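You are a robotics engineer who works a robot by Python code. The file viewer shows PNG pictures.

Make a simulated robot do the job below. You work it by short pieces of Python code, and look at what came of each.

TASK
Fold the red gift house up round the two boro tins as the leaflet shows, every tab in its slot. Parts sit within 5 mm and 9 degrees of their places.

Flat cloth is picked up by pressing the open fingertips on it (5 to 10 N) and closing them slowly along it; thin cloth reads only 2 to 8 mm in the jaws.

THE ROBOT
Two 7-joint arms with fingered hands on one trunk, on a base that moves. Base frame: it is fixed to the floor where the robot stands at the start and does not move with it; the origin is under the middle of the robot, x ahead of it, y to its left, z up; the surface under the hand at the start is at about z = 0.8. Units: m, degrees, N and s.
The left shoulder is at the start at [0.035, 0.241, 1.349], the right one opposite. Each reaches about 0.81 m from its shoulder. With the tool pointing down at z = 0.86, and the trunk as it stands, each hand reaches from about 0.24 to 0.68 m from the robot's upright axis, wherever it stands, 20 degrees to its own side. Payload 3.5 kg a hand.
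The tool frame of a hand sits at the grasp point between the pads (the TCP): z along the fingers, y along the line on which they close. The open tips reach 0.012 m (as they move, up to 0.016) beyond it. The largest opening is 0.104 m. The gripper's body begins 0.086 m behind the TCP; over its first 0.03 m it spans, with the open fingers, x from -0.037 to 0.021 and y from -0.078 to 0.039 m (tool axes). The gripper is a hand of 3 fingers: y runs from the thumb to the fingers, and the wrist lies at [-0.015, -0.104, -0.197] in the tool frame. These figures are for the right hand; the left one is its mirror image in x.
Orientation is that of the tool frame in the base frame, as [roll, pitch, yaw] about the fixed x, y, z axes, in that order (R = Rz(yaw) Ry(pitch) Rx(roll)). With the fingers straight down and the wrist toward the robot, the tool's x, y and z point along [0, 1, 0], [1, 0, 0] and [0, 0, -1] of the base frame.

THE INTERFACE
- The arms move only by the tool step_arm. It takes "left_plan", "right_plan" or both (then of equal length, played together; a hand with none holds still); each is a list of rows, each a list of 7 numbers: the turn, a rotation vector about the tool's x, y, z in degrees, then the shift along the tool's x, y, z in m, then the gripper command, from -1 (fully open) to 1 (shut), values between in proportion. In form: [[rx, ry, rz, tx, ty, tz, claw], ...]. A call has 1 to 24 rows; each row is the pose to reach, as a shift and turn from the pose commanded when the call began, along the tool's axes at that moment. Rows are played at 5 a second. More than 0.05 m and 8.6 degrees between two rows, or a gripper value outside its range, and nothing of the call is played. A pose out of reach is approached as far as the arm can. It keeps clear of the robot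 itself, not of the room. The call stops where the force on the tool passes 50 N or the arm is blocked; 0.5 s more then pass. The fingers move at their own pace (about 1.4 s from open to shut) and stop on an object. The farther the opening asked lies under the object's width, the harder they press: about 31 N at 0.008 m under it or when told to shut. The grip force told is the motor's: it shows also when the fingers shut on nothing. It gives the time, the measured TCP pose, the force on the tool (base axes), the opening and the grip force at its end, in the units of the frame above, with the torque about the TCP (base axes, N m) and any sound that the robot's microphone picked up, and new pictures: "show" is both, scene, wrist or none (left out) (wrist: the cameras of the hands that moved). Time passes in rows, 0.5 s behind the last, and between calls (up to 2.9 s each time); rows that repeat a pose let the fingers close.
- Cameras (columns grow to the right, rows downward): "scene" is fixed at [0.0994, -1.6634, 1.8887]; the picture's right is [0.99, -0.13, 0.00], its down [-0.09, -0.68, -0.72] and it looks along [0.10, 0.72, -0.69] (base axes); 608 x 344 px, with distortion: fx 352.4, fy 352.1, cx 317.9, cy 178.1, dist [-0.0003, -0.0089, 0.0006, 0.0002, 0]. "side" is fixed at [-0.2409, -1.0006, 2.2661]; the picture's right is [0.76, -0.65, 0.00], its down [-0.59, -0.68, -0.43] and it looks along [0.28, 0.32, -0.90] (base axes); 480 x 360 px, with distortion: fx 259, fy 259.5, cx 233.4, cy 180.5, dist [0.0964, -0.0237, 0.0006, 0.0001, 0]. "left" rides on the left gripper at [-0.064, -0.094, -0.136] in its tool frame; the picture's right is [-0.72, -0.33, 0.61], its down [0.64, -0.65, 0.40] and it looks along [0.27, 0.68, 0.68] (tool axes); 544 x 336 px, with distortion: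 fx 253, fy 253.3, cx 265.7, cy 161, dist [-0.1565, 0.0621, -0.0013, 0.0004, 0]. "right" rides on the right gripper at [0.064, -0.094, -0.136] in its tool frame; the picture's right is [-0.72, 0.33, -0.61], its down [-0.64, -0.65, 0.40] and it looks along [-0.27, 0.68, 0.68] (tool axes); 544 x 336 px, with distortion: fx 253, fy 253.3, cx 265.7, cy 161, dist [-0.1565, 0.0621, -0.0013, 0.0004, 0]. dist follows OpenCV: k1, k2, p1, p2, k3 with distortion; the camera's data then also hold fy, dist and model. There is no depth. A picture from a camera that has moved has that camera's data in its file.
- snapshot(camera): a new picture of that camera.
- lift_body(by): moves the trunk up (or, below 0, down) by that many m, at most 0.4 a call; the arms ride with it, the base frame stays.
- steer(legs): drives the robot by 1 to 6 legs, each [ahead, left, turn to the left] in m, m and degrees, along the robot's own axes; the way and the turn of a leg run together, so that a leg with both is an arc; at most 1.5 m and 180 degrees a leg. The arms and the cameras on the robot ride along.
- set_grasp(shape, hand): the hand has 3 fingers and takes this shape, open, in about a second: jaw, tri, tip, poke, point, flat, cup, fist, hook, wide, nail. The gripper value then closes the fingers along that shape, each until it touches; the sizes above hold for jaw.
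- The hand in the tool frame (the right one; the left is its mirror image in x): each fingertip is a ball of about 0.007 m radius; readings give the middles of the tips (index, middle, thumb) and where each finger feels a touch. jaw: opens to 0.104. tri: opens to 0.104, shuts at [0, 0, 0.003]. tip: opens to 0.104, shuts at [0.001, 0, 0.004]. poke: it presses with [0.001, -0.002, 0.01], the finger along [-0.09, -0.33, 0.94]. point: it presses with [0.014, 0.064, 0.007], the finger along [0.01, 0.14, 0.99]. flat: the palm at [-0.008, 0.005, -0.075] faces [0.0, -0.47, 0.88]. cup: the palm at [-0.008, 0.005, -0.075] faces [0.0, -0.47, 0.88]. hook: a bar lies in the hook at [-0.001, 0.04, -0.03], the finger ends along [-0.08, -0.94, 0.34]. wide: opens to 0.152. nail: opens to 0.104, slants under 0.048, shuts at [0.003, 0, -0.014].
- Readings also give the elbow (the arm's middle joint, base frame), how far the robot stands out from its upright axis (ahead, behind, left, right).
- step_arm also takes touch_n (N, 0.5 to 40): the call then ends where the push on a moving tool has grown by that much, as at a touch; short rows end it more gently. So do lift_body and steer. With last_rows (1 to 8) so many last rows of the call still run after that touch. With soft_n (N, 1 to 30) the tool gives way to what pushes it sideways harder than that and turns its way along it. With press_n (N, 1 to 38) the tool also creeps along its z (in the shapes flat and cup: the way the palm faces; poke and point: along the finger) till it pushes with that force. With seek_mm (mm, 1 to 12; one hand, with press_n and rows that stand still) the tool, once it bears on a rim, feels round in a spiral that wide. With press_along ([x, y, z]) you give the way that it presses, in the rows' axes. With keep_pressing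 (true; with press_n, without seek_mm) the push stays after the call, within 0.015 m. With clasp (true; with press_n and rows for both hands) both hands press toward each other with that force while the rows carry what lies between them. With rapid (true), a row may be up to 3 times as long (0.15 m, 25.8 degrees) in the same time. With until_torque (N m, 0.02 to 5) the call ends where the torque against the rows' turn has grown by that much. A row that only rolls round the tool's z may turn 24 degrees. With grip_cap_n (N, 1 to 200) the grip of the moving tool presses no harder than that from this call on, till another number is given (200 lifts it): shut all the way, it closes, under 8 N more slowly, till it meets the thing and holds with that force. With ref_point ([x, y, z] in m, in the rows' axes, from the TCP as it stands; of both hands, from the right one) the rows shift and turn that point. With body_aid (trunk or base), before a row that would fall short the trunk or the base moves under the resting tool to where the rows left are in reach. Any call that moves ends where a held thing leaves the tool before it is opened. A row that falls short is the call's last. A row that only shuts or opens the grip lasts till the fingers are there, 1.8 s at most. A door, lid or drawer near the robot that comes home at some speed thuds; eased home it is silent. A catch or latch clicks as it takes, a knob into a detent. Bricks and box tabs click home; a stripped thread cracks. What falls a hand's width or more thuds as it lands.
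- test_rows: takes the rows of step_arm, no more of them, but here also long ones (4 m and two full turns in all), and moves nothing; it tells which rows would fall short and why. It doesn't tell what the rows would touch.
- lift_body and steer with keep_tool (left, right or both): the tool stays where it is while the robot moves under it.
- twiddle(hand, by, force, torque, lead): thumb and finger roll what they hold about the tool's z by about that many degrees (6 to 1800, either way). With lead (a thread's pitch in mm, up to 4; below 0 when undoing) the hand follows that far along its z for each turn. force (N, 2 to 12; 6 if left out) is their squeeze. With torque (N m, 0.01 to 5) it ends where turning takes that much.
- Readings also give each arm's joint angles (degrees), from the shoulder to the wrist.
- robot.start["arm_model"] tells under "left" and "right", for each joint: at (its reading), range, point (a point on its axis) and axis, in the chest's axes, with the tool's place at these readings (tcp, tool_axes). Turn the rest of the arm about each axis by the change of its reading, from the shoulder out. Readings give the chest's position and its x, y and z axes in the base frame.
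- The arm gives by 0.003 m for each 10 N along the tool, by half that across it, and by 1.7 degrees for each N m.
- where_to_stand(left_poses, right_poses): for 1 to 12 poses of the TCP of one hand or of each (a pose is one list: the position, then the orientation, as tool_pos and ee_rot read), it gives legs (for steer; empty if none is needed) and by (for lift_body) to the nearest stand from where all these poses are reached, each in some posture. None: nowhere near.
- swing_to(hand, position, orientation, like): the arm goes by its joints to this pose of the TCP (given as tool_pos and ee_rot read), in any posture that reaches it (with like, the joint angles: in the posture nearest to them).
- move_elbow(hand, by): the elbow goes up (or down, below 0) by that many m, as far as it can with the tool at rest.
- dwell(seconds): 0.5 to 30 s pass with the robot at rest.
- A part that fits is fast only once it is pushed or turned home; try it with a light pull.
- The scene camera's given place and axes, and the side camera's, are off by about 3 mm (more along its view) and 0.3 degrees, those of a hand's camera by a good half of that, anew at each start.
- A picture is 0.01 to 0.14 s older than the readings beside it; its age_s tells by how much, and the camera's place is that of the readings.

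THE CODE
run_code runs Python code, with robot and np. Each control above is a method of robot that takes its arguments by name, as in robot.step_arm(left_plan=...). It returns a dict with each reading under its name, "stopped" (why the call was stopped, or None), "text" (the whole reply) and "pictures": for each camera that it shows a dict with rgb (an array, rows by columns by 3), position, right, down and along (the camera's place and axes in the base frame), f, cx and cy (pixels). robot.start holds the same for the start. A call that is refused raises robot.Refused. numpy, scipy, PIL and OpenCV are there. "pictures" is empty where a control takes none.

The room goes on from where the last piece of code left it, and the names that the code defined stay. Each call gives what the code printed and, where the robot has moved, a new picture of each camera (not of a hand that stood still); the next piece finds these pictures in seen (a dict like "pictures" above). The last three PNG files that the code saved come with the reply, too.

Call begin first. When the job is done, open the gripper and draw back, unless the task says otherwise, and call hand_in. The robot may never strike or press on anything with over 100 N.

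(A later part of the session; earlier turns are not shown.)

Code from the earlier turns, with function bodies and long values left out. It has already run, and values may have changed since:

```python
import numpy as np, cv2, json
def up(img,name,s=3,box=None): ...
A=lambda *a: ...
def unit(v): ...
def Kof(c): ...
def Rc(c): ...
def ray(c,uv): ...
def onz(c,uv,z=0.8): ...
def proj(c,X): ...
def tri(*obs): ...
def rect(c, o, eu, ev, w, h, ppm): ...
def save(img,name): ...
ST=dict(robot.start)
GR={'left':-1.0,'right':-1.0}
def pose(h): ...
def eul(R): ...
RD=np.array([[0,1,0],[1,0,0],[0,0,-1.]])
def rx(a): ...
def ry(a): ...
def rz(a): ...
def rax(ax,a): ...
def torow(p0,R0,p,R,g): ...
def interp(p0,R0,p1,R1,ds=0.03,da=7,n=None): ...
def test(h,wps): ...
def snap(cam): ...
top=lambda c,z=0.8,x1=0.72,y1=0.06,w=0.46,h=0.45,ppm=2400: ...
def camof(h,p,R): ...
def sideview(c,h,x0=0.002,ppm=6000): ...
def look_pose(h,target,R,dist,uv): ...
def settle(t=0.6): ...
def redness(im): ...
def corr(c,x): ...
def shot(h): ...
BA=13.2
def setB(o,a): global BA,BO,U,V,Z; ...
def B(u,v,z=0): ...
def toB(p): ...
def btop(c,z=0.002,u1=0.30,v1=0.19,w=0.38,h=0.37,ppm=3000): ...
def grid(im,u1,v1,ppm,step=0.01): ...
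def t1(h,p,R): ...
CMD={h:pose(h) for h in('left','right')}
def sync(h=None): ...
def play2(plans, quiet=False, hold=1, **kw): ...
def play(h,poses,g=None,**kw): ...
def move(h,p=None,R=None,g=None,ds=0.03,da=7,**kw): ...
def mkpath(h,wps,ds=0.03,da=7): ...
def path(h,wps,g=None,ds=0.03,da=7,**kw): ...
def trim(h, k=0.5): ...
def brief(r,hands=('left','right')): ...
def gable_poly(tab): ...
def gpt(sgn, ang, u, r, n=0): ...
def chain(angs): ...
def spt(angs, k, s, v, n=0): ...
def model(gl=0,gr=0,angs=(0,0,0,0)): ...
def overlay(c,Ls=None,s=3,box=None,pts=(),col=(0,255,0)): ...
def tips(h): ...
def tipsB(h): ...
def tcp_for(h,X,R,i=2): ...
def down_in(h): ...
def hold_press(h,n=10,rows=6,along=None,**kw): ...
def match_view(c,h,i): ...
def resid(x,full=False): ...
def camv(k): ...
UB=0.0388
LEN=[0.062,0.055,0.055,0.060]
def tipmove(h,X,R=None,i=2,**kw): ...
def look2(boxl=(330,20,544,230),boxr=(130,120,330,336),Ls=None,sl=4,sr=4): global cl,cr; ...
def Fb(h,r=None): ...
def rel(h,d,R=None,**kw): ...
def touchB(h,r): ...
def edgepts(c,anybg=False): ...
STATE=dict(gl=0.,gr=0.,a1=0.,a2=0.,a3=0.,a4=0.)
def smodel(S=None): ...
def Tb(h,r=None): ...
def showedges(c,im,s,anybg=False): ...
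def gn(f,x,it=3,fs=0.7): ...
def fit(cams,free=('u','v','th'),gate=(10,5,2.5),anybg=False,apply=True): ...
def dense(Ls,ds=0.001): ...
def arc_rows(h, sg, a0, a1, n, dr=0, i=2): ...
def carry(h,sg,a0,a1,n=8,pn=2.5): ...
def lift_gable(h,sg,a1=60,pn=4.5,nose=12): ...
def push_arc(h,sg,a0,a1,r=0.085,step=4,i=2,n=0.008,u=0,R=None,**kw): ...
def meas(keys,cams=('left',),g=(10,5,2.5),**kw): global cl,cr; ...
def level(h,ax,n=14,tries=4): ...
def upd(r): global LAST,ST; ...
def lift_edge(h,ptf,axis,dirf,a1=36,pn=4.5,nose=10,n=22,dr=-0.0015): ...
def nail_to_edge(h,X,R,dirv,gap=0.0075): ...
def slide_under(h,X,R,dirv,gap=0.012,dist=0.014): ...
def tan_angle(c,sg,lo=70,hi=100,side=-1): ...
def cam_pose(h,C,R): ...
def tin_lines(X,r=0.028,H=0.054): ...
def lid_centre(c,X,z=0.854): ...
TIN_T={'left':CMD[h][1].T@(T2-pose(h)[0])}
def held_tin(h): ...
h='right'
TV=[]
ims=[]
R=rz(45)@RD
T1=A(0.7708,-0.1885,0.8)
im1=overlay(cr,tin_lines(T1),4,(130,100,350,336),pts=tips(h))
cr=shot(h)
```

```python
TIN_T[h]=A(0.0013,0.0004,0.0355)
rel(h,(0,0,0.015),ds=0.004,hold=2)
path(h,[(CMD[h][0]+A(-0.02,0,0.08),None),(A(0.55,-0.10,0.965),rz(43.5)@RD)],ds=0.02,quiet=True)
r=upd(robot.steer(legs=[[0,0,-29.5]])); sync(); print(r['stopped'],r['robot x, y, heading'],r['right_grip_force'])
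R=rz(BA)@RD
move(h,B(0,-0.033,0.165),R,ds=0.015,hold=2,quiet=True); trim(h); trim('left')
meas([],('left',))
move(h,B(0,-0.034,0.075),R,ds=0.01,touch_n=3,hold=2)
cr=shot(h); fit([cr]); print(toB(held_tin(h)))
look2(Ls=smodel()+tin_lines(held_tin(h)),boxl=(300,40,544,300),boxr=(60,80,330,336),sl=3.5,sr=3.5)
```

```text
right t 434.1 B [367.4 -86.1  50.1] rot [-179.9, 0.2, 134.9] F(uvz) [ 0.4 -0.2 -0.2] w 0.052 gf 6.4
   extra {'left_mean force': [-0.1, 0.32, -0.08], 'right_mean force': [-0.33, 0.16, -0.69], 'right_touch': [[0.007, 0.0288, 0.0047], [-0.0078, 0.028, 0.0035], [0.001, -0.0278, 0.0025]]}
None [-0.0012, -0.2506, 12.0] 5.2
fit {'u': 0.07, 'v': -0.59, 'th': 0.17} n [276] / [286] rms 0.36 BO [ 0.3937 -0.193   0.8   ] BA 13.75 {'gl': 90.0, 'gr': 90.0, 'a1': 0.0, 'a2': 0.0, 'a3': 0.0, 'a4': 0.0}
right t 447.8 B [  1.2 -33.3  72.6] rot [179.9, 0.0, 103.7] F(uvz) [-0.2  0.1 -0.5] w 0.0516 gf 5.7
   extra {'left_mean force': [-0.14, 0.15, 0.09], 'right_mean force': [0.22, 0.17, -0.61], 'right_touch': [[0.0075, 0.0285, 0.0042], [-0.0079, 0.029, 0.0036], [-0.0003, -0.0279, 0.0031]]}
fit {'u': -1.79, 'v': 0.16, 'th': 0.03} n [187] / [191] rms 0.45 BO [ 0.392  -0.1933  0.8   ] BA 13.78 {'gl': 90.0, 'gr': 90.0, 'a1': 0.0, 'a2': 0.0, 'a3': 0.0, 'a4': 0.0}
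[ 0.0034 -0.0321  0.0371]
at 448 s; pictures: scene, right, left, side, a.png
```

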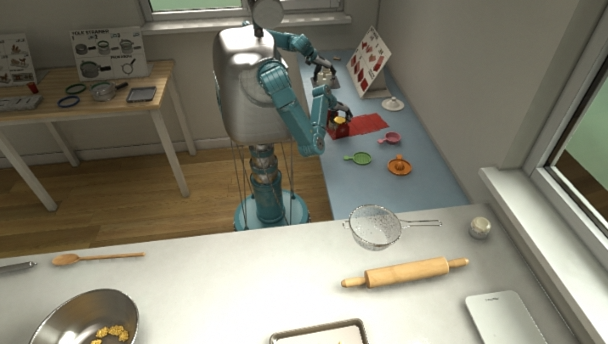

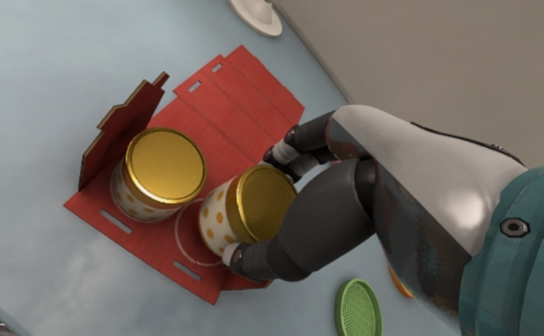

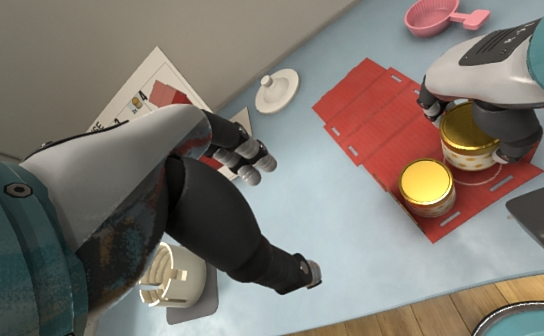

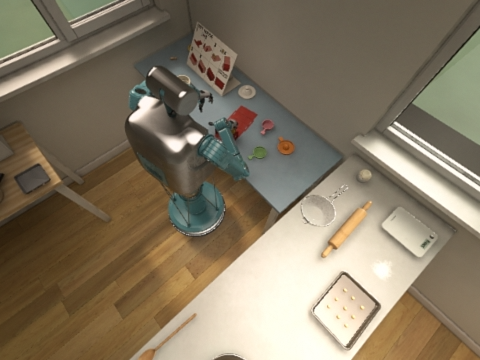

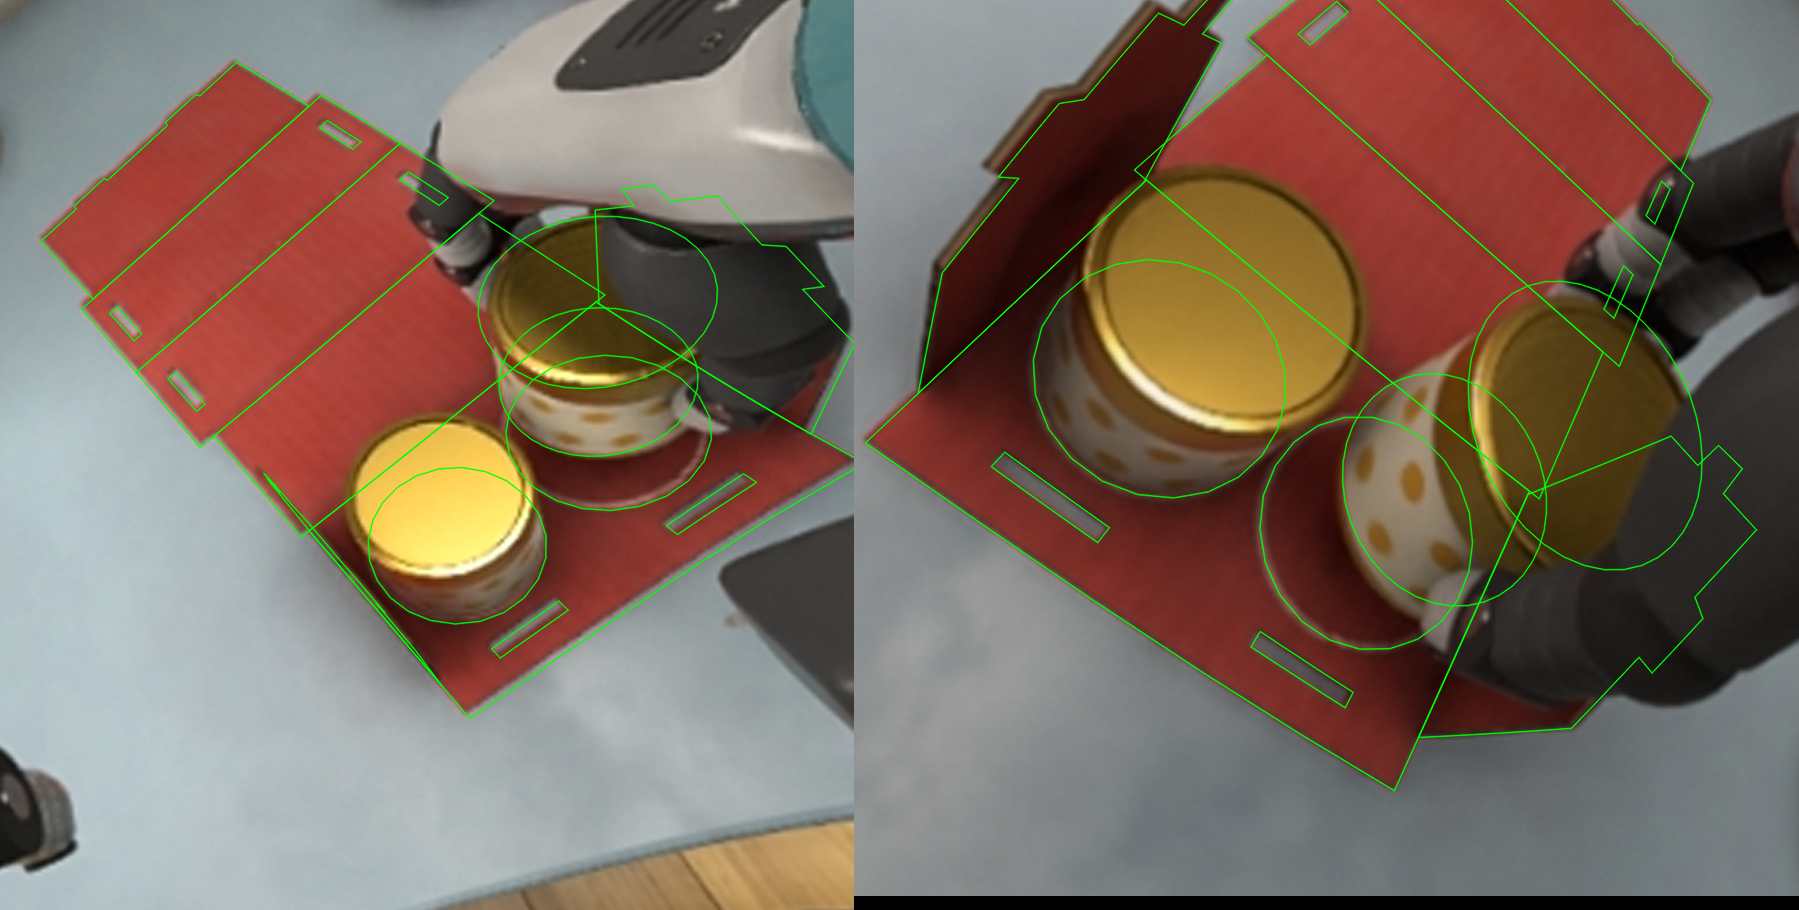

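```python
rel(h,(-0.002,0,-0.028),ds=0.005,touch_n=2.5,hold=2)
ds_=[]
for k in range(2):
    settle(0.5); cr=shot(h); fit([cr]); ds_.append(toB(held_tin(h)))
d=np.mean(ds_,0); print(ds_)
r=rel(h,(-d[0]*0.8,(-0.032-d[1])*0.8,-0.001),quiet=True,hold=2)
r=rel(h,(0,0,-0.012),ds=0.001,touch_n=2)
cr=shot(h); fit([cr]); print(toB(held_tin(h)))
move(h,g=-0.15,quiet=True,hold=1); move(h,g=-0.45,quiet=True,hold=1)
rel(h,(0,0,0.13),ds=0.012)
Rv=rz(BA)@ry(20)@RD
p=cam_pose(h,B(0,0,0.33),Rv); print(toB(p))
if t1(h,p,Rv): move(h,p,Rv,quiet=True)
settle(); trim(h); meas([],('right',))
for sg in(1,-1):
    q=lid_centre(cr,B(0,sg*0.032),0.853); print(q)
save(np.hstack([grid(btop(cr,z,0.06,0.09,0.18,0.13,4500),0.06,0.09,4500) for z in(0.002,0.053)]),'a.png')
```

```text
right t 449.6 B [ -1.3 -35.5  45.4] rot [179.9, 0.0, 103.7] F(uvz) [0.4 0.7 0.4] w 0.0515 gf 6.1
   extra {'left_mean force': [-0.1, 0.65, 0.27], 'right_mean force': [0.15, -0.42, -0.66], 'right_touch': [[0.0066, 0.0296, 0.004], [-0.0061, 0.0296, 0.0037], [0.0007, -0.0276, 0.0028]]}
fit {'u': 1.86, 'v': 0.76, 'th': -0.25} n [227] / [232] rms 0.64 BO [ 0.3936 -0.1921  0.8   ] BA 13.53 {'gl': 90.0, 'gr': 90.0, 'a1': 0.0, 'a2': 0.0, 'a3': 0.0, 'a4': 0.0}
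fit {'u': 0.09, 'v': -0.13, 'th': 0.05} n [247] / [250] rms 0.72 BO [ 0.3937 -0.1922  0.8   ] BA 13.58 {'gl': 90.0, 'gr': 90.0, 'a1': 0.0, 'a2': 0.0, 'a3': 0.0, 'a4': 0.0}
[array([-0.0025, -0.035 ,  0.01  ]), array([-0.0026, -0.0349,  0.01  ])]
STOPPED: stopped in row 11 (right hand): the force on the tool changed by as much as was asked; the commanded pose now lies on the row's line, as far along as the tool got
right t 453.9 B [  0.3 -33.7  36.4] rot [179.9, 0.0, 103.7] F(uvz) [-0.3 -0.   0. ] w 0.0516 gf 6.1
   extra {'right_touch': [[0.0065, 0.0287, 0.0036], [-0.0069, 0.0281, 0.0041], [0.0002, -0.0287, 0.0034]], 'stopped in row 11 (right hand)': "the force on the tool changed by as much as was asked; the commanded pose now lies on the row's line, as far along as the tool got"}
fit {'u': 0.19, 'v': 0.25, 'th': 0.03} n [235] / [241] rms 0.66 BO [ 0.3938 -0.1919  0.8   ] BA 13.6 {'gl': 90.0, 'gr': 90.0, 'a1': 0.0, 'a2': 0.0, 'a3': 0.0, 'a4': 0.0}
[ 0.0005 -0.0327  0.0009]
right t 458.7 B [ -0.5 -32.4 167.5] rot [179.9, 0.0, 103.7] F(uvz) [0.  0.1 0.4] w 0.0747 gf 0.0
[ 0.0413 -0.0649  0.1683]
right [ 0.449 -0.245  0.968] [-160.   -0.  104.] every row is in reach
fit {'u': 2.1, 'v': 0.42, 'th': -0.19} n [156] / [156] rms 0.42 BO [ 0.3958 -0.191   0.8   ] BA 13.41 {'gl': 90.0, 'gr': 90.0, 'a1': 0.0, 'a2': 0.0, 'a3': 0.0, 'a4': 0.0}
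[ 0.3857 -0.1617  0.0286]
[ 0.4018 -0.2227  0.0284]
at 460 s; pictures: scene, right, side, a.png
```

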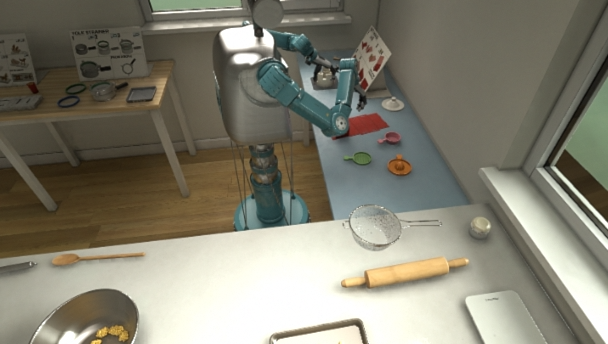

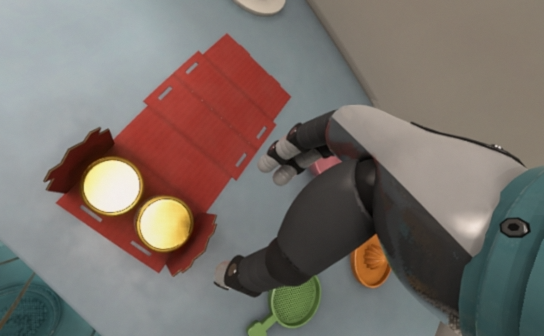

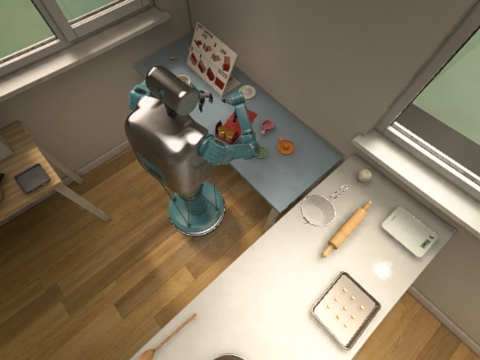

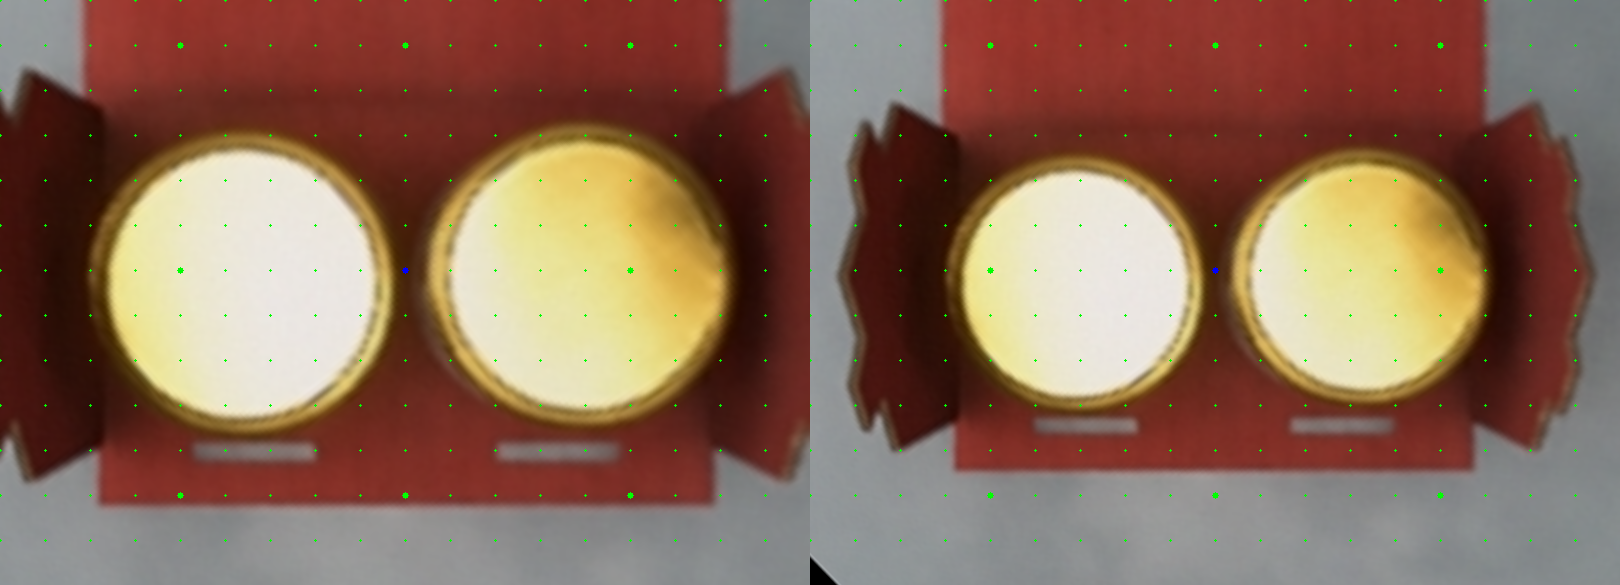

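```python
setB(A(0.3942,-0.1918,0.8),13.5)
cs=shot('scene'); cd=shot('side')
print('white table corner',tri((cs,(488,205)),(cd,(353,154))))
for z in(0.8,0.9): print(z,onz(cs,(330,221),z),onz(cs,(200,236),z))
upd(robot.set_grasp(shape='point',hand='left')); print(ST['left_fingertips'],ST['left_gripper_width']); sync('left')
# view the left hand from the right camera
RRv=rz(BA+10)@ry(-55)@RD; pr=B(0.14,-0.16,0.20)
cc=camof('right',pr,RRv); d=ray(cc,(120,170)); 
RLv=rz(np.degrees(np.arctan2(d[1],d[0]))-90)@RD
pl=cc['position']+0.27*d+A(0,0,-0.045); print(toB(pl))
if t1('right',pr,RRv) and t1('left',pl,RLv):
    move('right',pr,RRv,quiet=True); move('left',pl,RLv,quiet=True); settle()
    c=shot('right'); p,R=pose('left'); ppm=5000
    im=rect(c,p+R@A(0,0.10,-0.15),-R[:,1],R[:,2],0.22,0.18,ppm).copy()
    for yy in np.arange(-0.12,0.101,0.01):
        for zz in np.arange(-0.15,0.03,0.01): cv2.circle(im,(int((0.10-yy)*ppm),int((zz+0.15)*ppm)),2 if abs(yy)+abs(zz)>1e-6 else 5,(0,255,0),-1)
    save(im,'a.png')
```

```text
white table corner (array([ 0.8717, -0.8427,  0.8701]), [1.01, 0.66])
0.8 [ 0.2665 -0.7812  0.8   ] [-0.2376 -0.7878  0.8   ]
0.9 [ 0.2512 -0.8622  0.9   ] [-0.2066 -0.8682  0.9   ]
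[[-0.0137, 0.0676, -0.0024], [0.0107, -0.0076, -0.0514], [-0.0203, 0.0348, -0.0275]] 0.0001
[ 0.2171 -0.0464  0.1032]
right [ 0.568 -0.315  1.   ] [125.   0. 114.] every row is in reach
left [ 0.616 -0.186  0.903] [180.   0.  31.] left hand would fall short: row 1 (row 1: the arm is stretched; short by 0.01 m and 2.0 degrees; the last pose is in reach with the trunk moved by -0.15 m; with body_aid the robot looks for a place from which the rows are in reach)
at 462 s; pictures: scene, left, side
```

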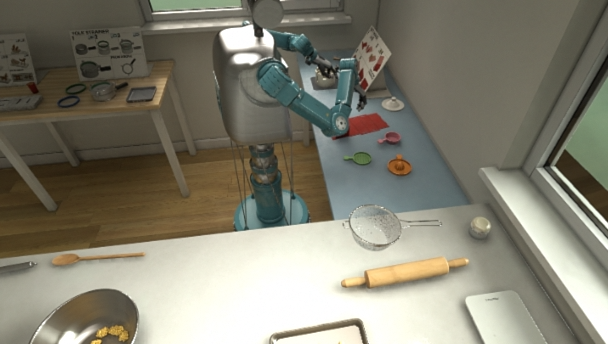

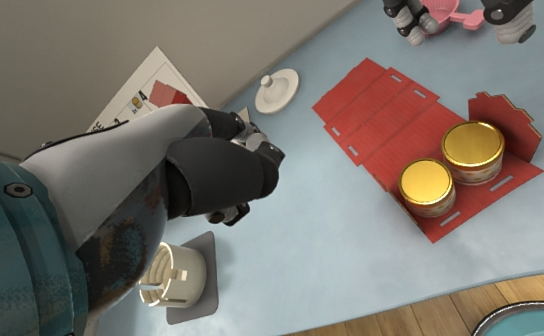

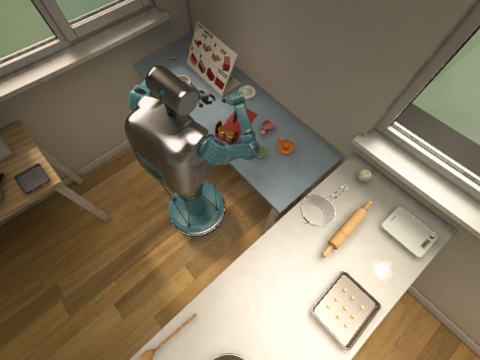

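```python
RRv=rz(BA+40)@ry(-50)@RD; pr=B(0.14,-0.08,0.22)
cc=camof('right',pr,RRv); d=ray(cc,(120,170)); 
RLv=rz(np.degrees(np.arctan2(d[1],d[0]))-90)@RD
pl=cc['position']+0.32*d+A(0,0,-0.02); print(toB(cc['position']),toB(pl))
def handview(c,h,ppm=3800):
    p,R=pose(h)
    im=rect(c,p+R@A(0,0.10,-0.15),-R[:,1],R[:,2],0.22,0.18,ppm).copy()
    for yy in np.arange(-0.12,0.101,0.01):
        for zz in np.arange(-0.15,0.03,0.01): cv2.circle(im,(int((0.10-yy)*ppm),int((zz+0.15)*ppm)),1 if abs(yy)+abs(zz)>1e-6 else 5,(0,255,0),-1)
    return im
if t1('right',pr,RRv) and t1('left',pl,RLv) and pl[2]>0.92:
    move('left',pl,RLv,quiet=True); move('right',pr,RRv,quiet=True); settle()
    ims=[handview(shot('right'),'left')]
    upd(robot.set_grasp(shape='poke',hand='left')); print(ST['left_fingertips']); settle()
    ims.append(handview(shot('right'),'left'))
    save(np.hstack(ims),'a.png')
```

```text
[-0.0289 -0.137   0.2365] [0.1786 0.0891 0.126 ]
right [ 0.549 -0.237  1.02 ] [130.   0. 143.] every row is in reach
left [ 0.547 -0.063  0.926] [180.   0.  61.] every row is in reach
[[-0.0027, 0.0036, 0.0036], [0.0089, -0.0041, -0.0442], [-0.014, 0.0011, -0.0354]]
at 470 s; pictures: scene, right, left, side, a.png
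```

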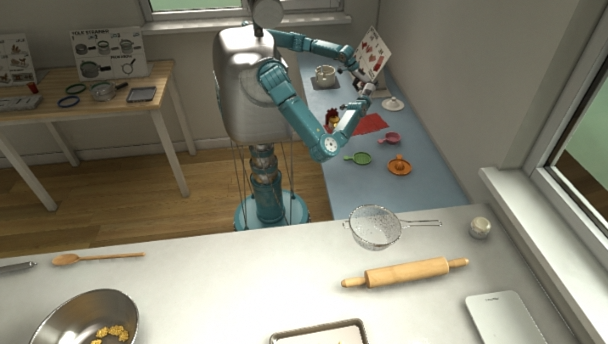

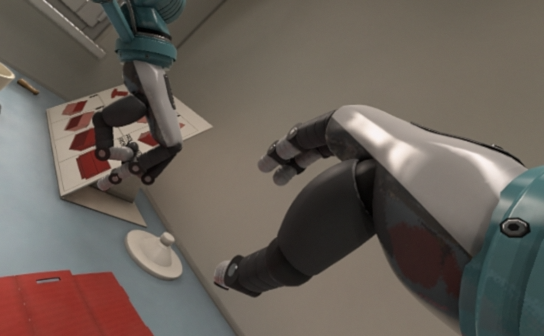

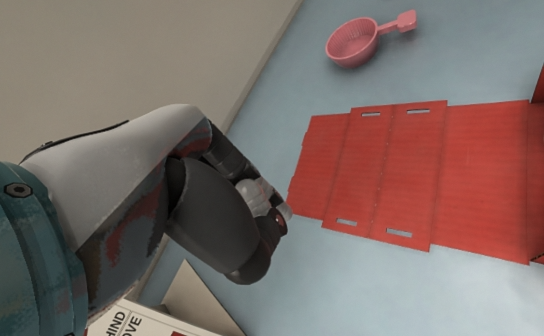

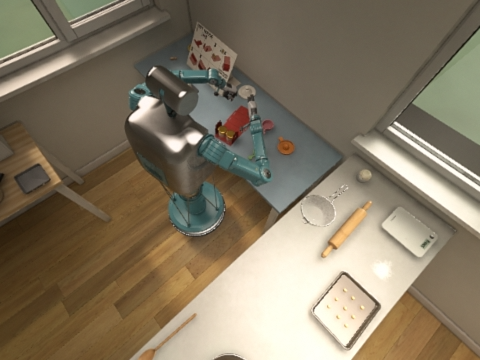

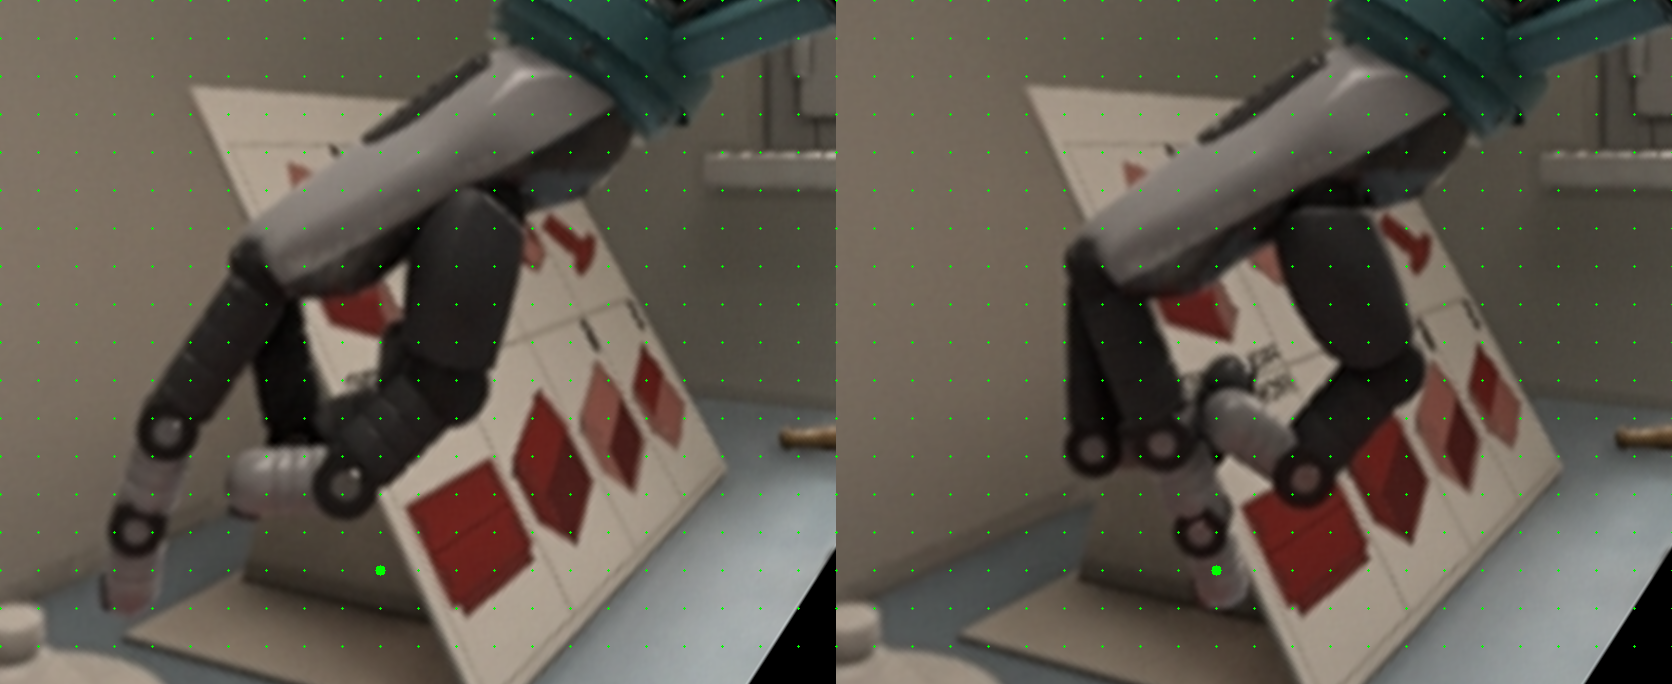

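```python
move('right',B(0.03,-0.18,0.2),rz(BA+20)@RD,quiet=True); move('left',B(0.03,0.16,0.2),rz(BA)@RD,quiet=True)
upd(robot.set_grasp(shape='flat',hand='left')); print('flat',ST['left_fingertips']); FLAT=A(ST['left_fingertips'])
r=upd(robot.steer(legs=[[0,0,-13]])); sync(); print(r['stopped'],r['robot x, y, heading'])
cl=shot('left'); save(overlay(cl,None,2,pts=tips('left')),'a.png')
RH_r=rax(U,-0.3)@rax(V,-45)@rz(BA+90)@RD
t1('right',B(-0.044,0,0.012),RH_r)
RI=rz(BA+18)@ry(12)@RD
t1('left',B(0.215,0.081,0.008)-RI@A(0,0.0326,-0.011),RI); t1('left',B(0.19,0.081,0.05)-RI@A(0,0.0326,-0.011),RI)
for yaw in(-60,-90):
    R=rz(BA+yaw)@RD
    for q in[(0.25,0.05,0.008),(0.13,0.04,0.02),(0.05,0.04,0.11),(-0.02,0.03,0.1),(-0.05,0.03,0.03)]:
        t1('left',B(*q)-R@FLAT[0],R)
```

```text
flat [[-0.0101, 0.093, -0.0204], [0.0106, 0.0996, -0.0118], [-0.0448, 0.0531, -0.045]]
None [-0.0, -0.2475, -1.1]
right [ 0.351 -0.202  0.812] [-180.   45. -166.] every row is in reach
left [ 0.555 -0.081  0.804] [-168.    0.  122.] every row is in reach
left [ 0.531 -0.087  0.846] [-168.    0.  122.] every row is in reach
left [ 0.569 -0.01   0.788] [180.   0.  44.] every row is in reach
left [ 0.455 -0.048  0.8  ] [180.   0.  44.] every row is in reach
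left [ 0.377 -0.067  0.89 ] [180.   0.  44.] every row is in reach
left [ 0.311 -0.093  0.88 ] [180.   0.  44.] every row is in reach
left [ 0.282 -0.1    0.81 ] [180.   0.  44.] every row is in reach
left [0.614 0.008 0.788] [180.   0.  14.] left hand would fall short: row 1 (row 1: the arm is stretched; short by 0.027 m and 6.0 degrees; the last pose is in reach with the trunk moved by -0.15 m; with body_aid the robot looks for a place from which the rows are in reach)
left [ 0.499 -0.03   0.8  ] [180.   0.  14.] every row is in reach
left [ 0.422 -0.048  0.89 ] [180.   0.  14.] every row is in reach
left [ 0.356 -0.075  0.88 ] [180.   0.  14.] every row is in reach
left [ 0.327 -0.082  0.81 ] [180.   0.  14.] every row is in reach
at 476 s; pictures: scene, right, left, side, a.png
```

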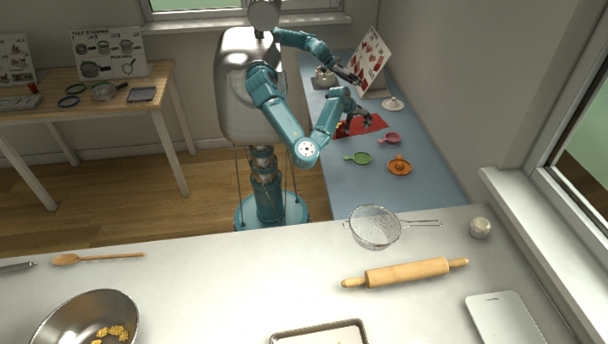

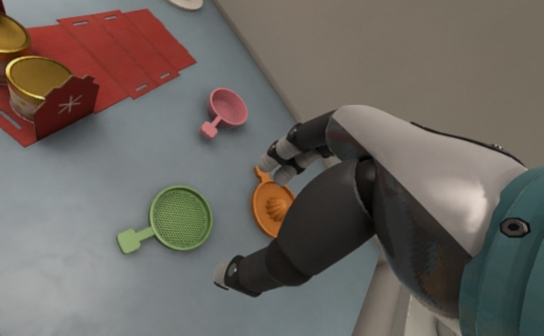

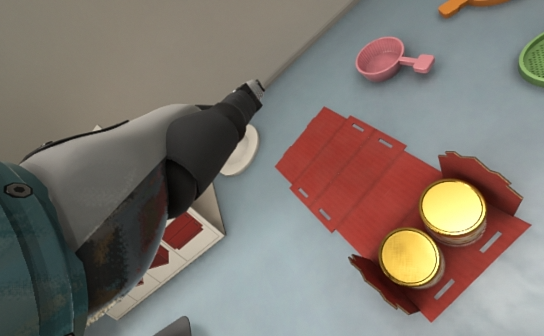

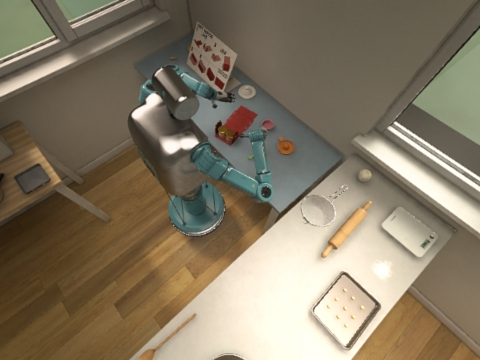

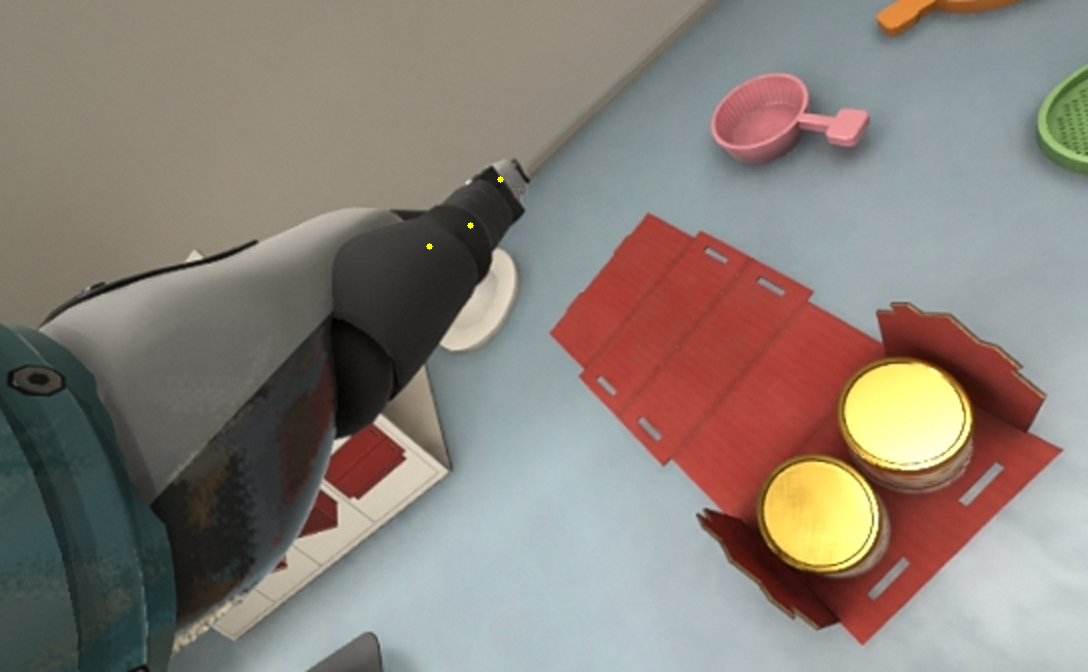

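```python
upd(robot.set_grasp(shape='nail',hand='left')); upd(robot.set_grasp(shape='tip',hand='right')); GR['left']=GR['right']=-1; sync()
meas([],('left',))
path('right',[(B(-0.03,-0.10,0.19),rz(BA+90)@RD),(B(-0.07,-0.01,0.14),RH_r),(B(-0.06,0,0.04),RH_r)],g=0.55,quiet=True)
settle(); trim('right'); print(tipsB('right'),ST['right_elbow'])
move('right',B(-0.046,0,0.020),RH_r,ds=0.005,touch_n=3,quiet=True)
r=move('right',B(-0.046,0,0.004),ds=0.001,touch_n=2.5); print(tipsB('right'))
r=hold_press('right',16,10); print(touchB('right',r),Tb('right'))
level('right',U,16)
meas([],('left',))
look2(Ls=smodel(),boxl=(270,60,544,336),boxr=(120,60,350,336),sl=3.3,sr=3.3)
```

```text
fit {'u': -0.27, 'v': -0.25, 'th': 0.15} n [301] / [323] rms 0.46 BO [ 0.394  -0.1921  0.8   ] BA 13.65 {'gl': 90.0, 'gr': 90.0, 'a1': 0.0, 'a2': 0.0, 'a3': 0.0, 'a4': 0.0}
[[-59.   19.2  35.7]
 [-88.6  -3.   78.7]
 [-59.7 -17.8  37.3]] [0.154, -0.6059, 0.9898]
STOPPED: stopped in row 10 (right hand): the force on the tool changed by as much as was asked; the commanded pose now lies on the row's line, as far along as the tool got
right t 489.5 B [-46.6  -1.   13.1] rot [-179.5, 45.1, -166.3] F(uvz) [0.9 0.2 0.3] w 0.0236 gf 0.0
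   extra {'right_touch': [None, None, [0.0023, -0.0225, 0.012]], 'stopped in row 10 (right hand)': "the force on the tool changed by as much as was asked; the commanded pose now lies on the row's line, as far along as the tool got"}
[[-43.3  18.1  10.3]
 [-73.2  -5.2  52.7]
 [-44.3 -20.   11.3]]
right t 492.4 B [-45.2  -0.5  13.1] rot [179.0, 45.7, -166.9] F(uvz) [-0.3 -3.5 15.5] w 0.0232 gf 0.0
   extra {'left_mean force': [0.06, -0.02, -0.01], 'right_mean force': [0.34, -1.87, 14.55], 'right_still pressing with': 16, 'right_touch': [[0.0035, 0.0211, 0.0122], None, [0.0024, -0.0229, 0.0117]]}
[[-39.0, 20.7, 2.3], None, [-38.4, -23.3, 2.9]] [ 0.214 -0.093  0.04 ]
level 0.43 [ 0.246 -0.091  0.06 ] [-0.3 -4.  15.5] [[-38.2, 18.6, 3.2], None, [-39.4, -24.0, 2.5]]
level 0.49 [ 0.214 -0.093 -0.04 ] [ 0.2 -0.9 15.8] [[-38.5, 18.2, 1.7], None, [-37.5, -20.7, 1.2]]
level 0.43 [ 0.279 -0.078 -0.04 ] [ 0.3 -1.2 16.2] [[-38.1, 18.6, 1.1], None, [-38.0, -21.5, 1.0]]
level 0.56 [ 0.221 -0.105 -0.02 ] [ 0.1 -0.8 15.8] [[-40.1, 18.4, 3.0], None, [-40.5, -19.7, 1.9]]
fit {'u': 1.13, 'v': -0.63, 'th': -0.05} n [290] / [308] rms 0.48 BO [ 0.3952 -0.1925  0.8   ] BA 13.6 {'gl': 90.0, 'gr': 90.0, 'a1': 0.0, 'a2': 0.0, 'a3': 0.0, 'a4': 0.0}
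at 502 s; pictures: scene, right, left, side, a.png
```

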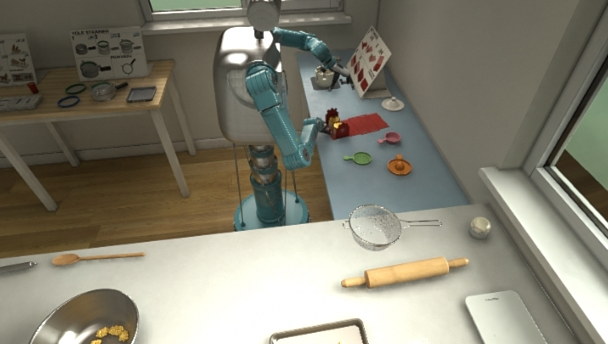

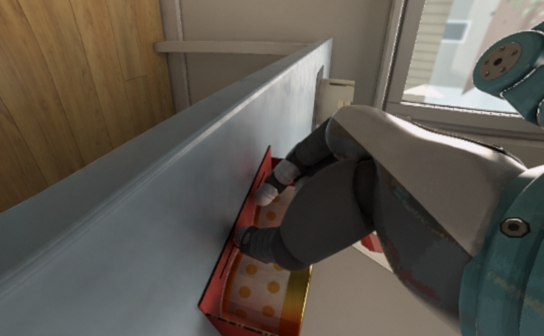

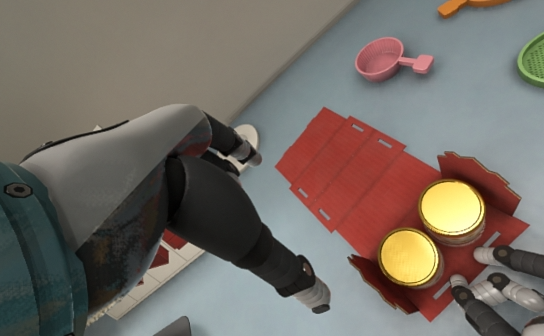

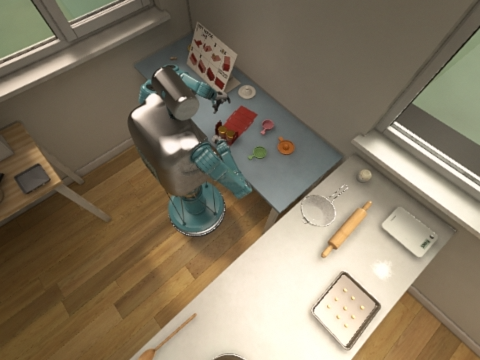

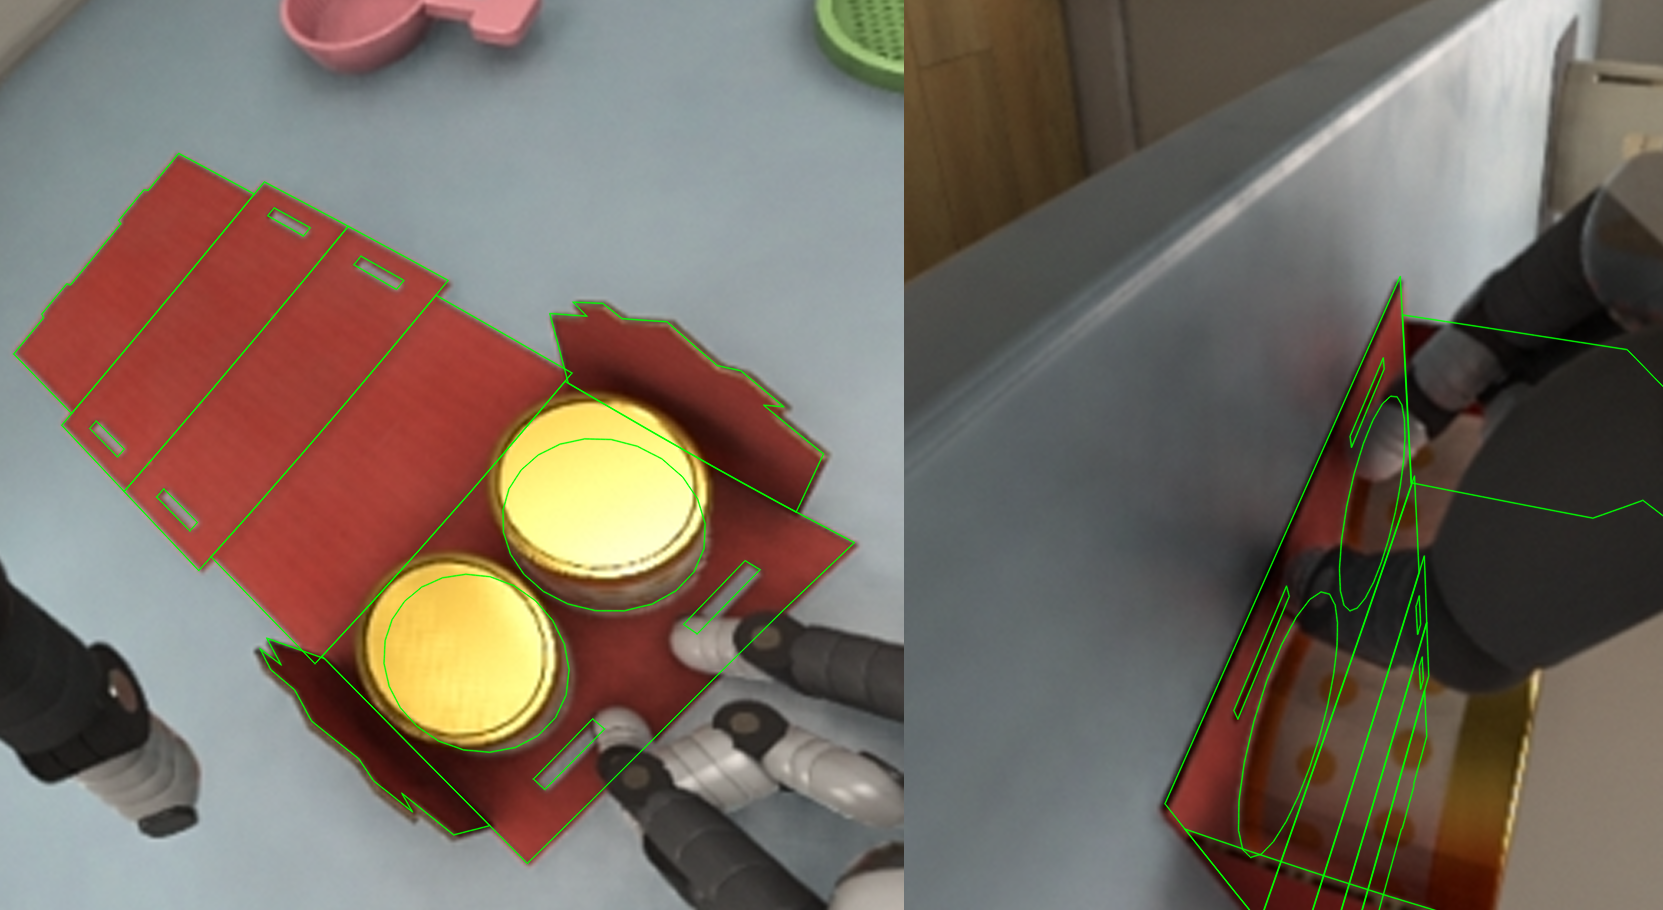

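```python
h='left'; RI=rz(BA+18)@ry(12)@RD
move(h,B(0.15,0.09,0.15),RI,g=0.0,quiet=True,hold=3); print(ST['left_fingertips'])
dirv=-(U*np.cos(np.radians(18))+V*np.sin(np.radians(18)))
CORN=B(UB+sum(LEN[:3]),0.0795); S_=CORN-dirv*0.010
tipmove(h,S_+Z*0.03,RI,i=0,quiet=True); settle(); trim(h); meas([],('left',))
CORN=B(UB+sum(LEN[:3]),0.0795); S_=CORN-dirv*0.009
tipmove(h,S_+Z*0.0125,RI,i=0,ds=0.005,quiet=True)
r=tipmove(h,S_+Z*0.003,RI,i=0,ds=0.001,touch_n=1.8); print(tipsB(h),touchB(h,r))
cl=shot('left'); save(overlay(cl,smodel(),7,(200,100,380,260),pts=tips(h)),'a.png')
```

```text
[[-0.0001, 0.0334, -0.0112], [0.0094, -0.0036, -0.047], [-0.0008, -0.034, -0.0111]]
fit {'u': 1.35, 'v': -0.64, 'th': 0.07} n [576] / [596] rms 0.66 BO [ 0.3967 -0.1928  0.8   ] BA 13.67 {'gl': 90.0, 'gr': 90.0, 'a1': 0.0, 'a2': 0.0, 'a3': 0.0, 'a4': 0.0}
STOPPED: stopped in row 9 (left hand): the force on the tool changed by as much as was asked; the commanded pose now lies on the row's line, as far along as the tool got
left t 512.4 B [187.8  70.9   3.2] rot [-168.2, -0.1, 121.7] F(uvz) [-0.3  1.2  2.5] w 0.0524 gf 0.0
   extra {'left_touch': [[-0.0034, 0.0305, -0.0025], None, None], 'right_still pressing with': 16, 'right_touch': [[0.0032, 0.0182, 0.0119], None, [0.0017, -0.0209, 0.0103]], 'stopped in row 9 (left hand)': "the force on the tool changed by as much as was asked; the commanded pose now lies on the row's line, as far along as the tool got"}
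[[221.1  81.6   7.3]
 [190.7  81.6  50. ]
 [158.5  60.5  21. ]] [[217.7, 77.1, -0.6], None, None]
at 512 s; pictures: scene, left, side, a.png
```

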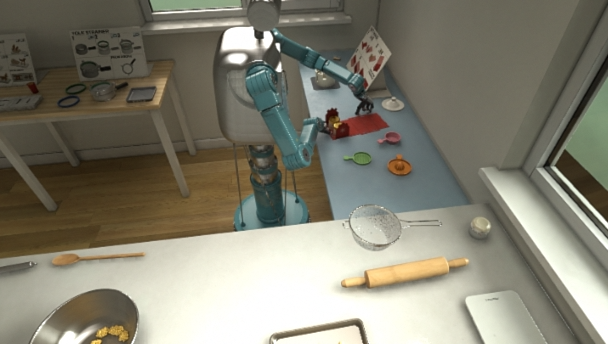

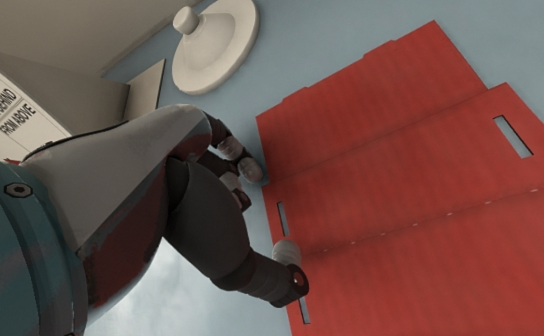

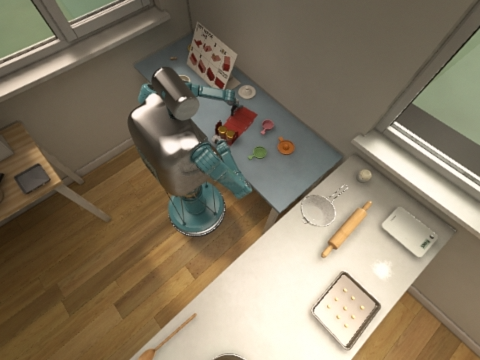

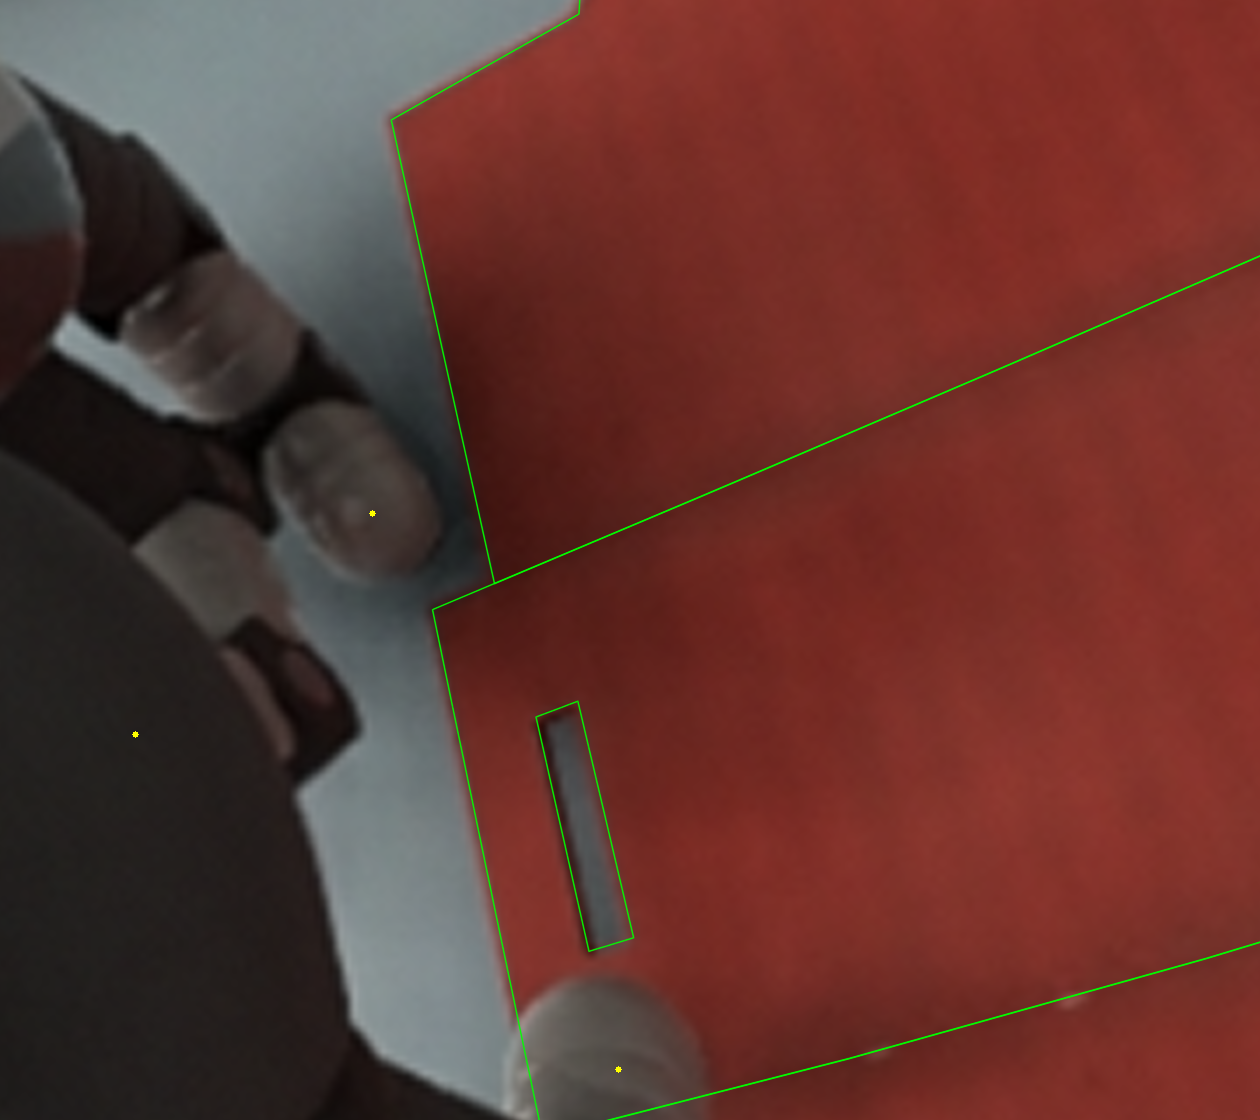

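```python
def Fw(h,r): return A(r.get(h+'_mean force',r[h+'_contact_force']))
rel(h,(0,0,0.0004),quiet=True)
for k in range(10):
    r=move(h,CMD[h][0]+dirv*0.0013,hold=2,quiet=True); f=Fw(h,r)
    print(' edge',tipsB(h)[0],Fb(h,r),touchB(h,r))
    if -f@dirv>4.5: break
P0=CMD[h][0].copy(); DR=0.; ANG=0.
def corner(a,dr=0): return spt([0,0,a,0],2,LEN[2]+dr,0.08)
def step_arc(a1,fmin=3.8,fmax=6.5):
    global ANG,DR
    rows=[(P0+corner(a,DR)-corner(0),RI) for a in np.linspace(ANG,a1,5)[1:]]
    r=play(h,rows,hold=2,quiet=True); ANG=a1; f=Fw(h,r)
    fr=f@unit(corner(a1,0.01)-corner(a1)); print(a1,tipsB(h)[0],Fb(h,r),round(fr,1),touchB(h,r))
    if fr<fmin: DR-=0.0012
    if fr>fmax: DR+=0.001
    return fr
if -f@dirv>4.0:
    for a in(6,12):
        if step_arc(a)<1.5: break
STATE['a3']=ANG
look2(Ls=smodel(),boxl=(200,0,544,336),boxr=(120,60,350,336),sl=3,sr=2)
```

```text
edge [219.9  80.2   8.4] [0. 1. 2.] [[216.6, 76.0, 1.2], None, None]
 edge [219.5  82.6   8.2] [0.5 0.3 2.8] [[217.5, 77.8, 1.8], None, None]
 edge [215.4  80.4   7.1] [ 1.1 -0.1  2.4] [[213.2, 76.3, -0.5], None, None]
 edge [214.1  79.5   8.1] [1.4 0.6 1.9] [[211.9, 76.7, 1.0], None, None]
 edge [214.1  79.5   8.1] [1.2 0.1 1.7] [[210.8, 76.8, 0.7], None, None]
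 edge [214.4  80.6   7.5] [2.2 0.7 3.3] [[211.0, 77.5, -0.0], None, None]
 edge [213.7  79.4   7. ] [2.9 0.6 2.8] [[209.9, 77.2, -0.3], None, None]
 edge [213.3  79.6   7.5] [5.4 1.1 3.1] [[210.1, 78.1, -0.4], None, None]
6 [213.2  80.8  11.1] [8.1 1.9 0. ] 8.1 [[209.8, 81.6, 4.5], None, None]
12 [211.8  79.3  18.6] [8.6 2.7 0.3] 8.5 [[207.3, 80.4, 12.7], None, None]
at 522 s; pictures: scene, left, side, a.png
```

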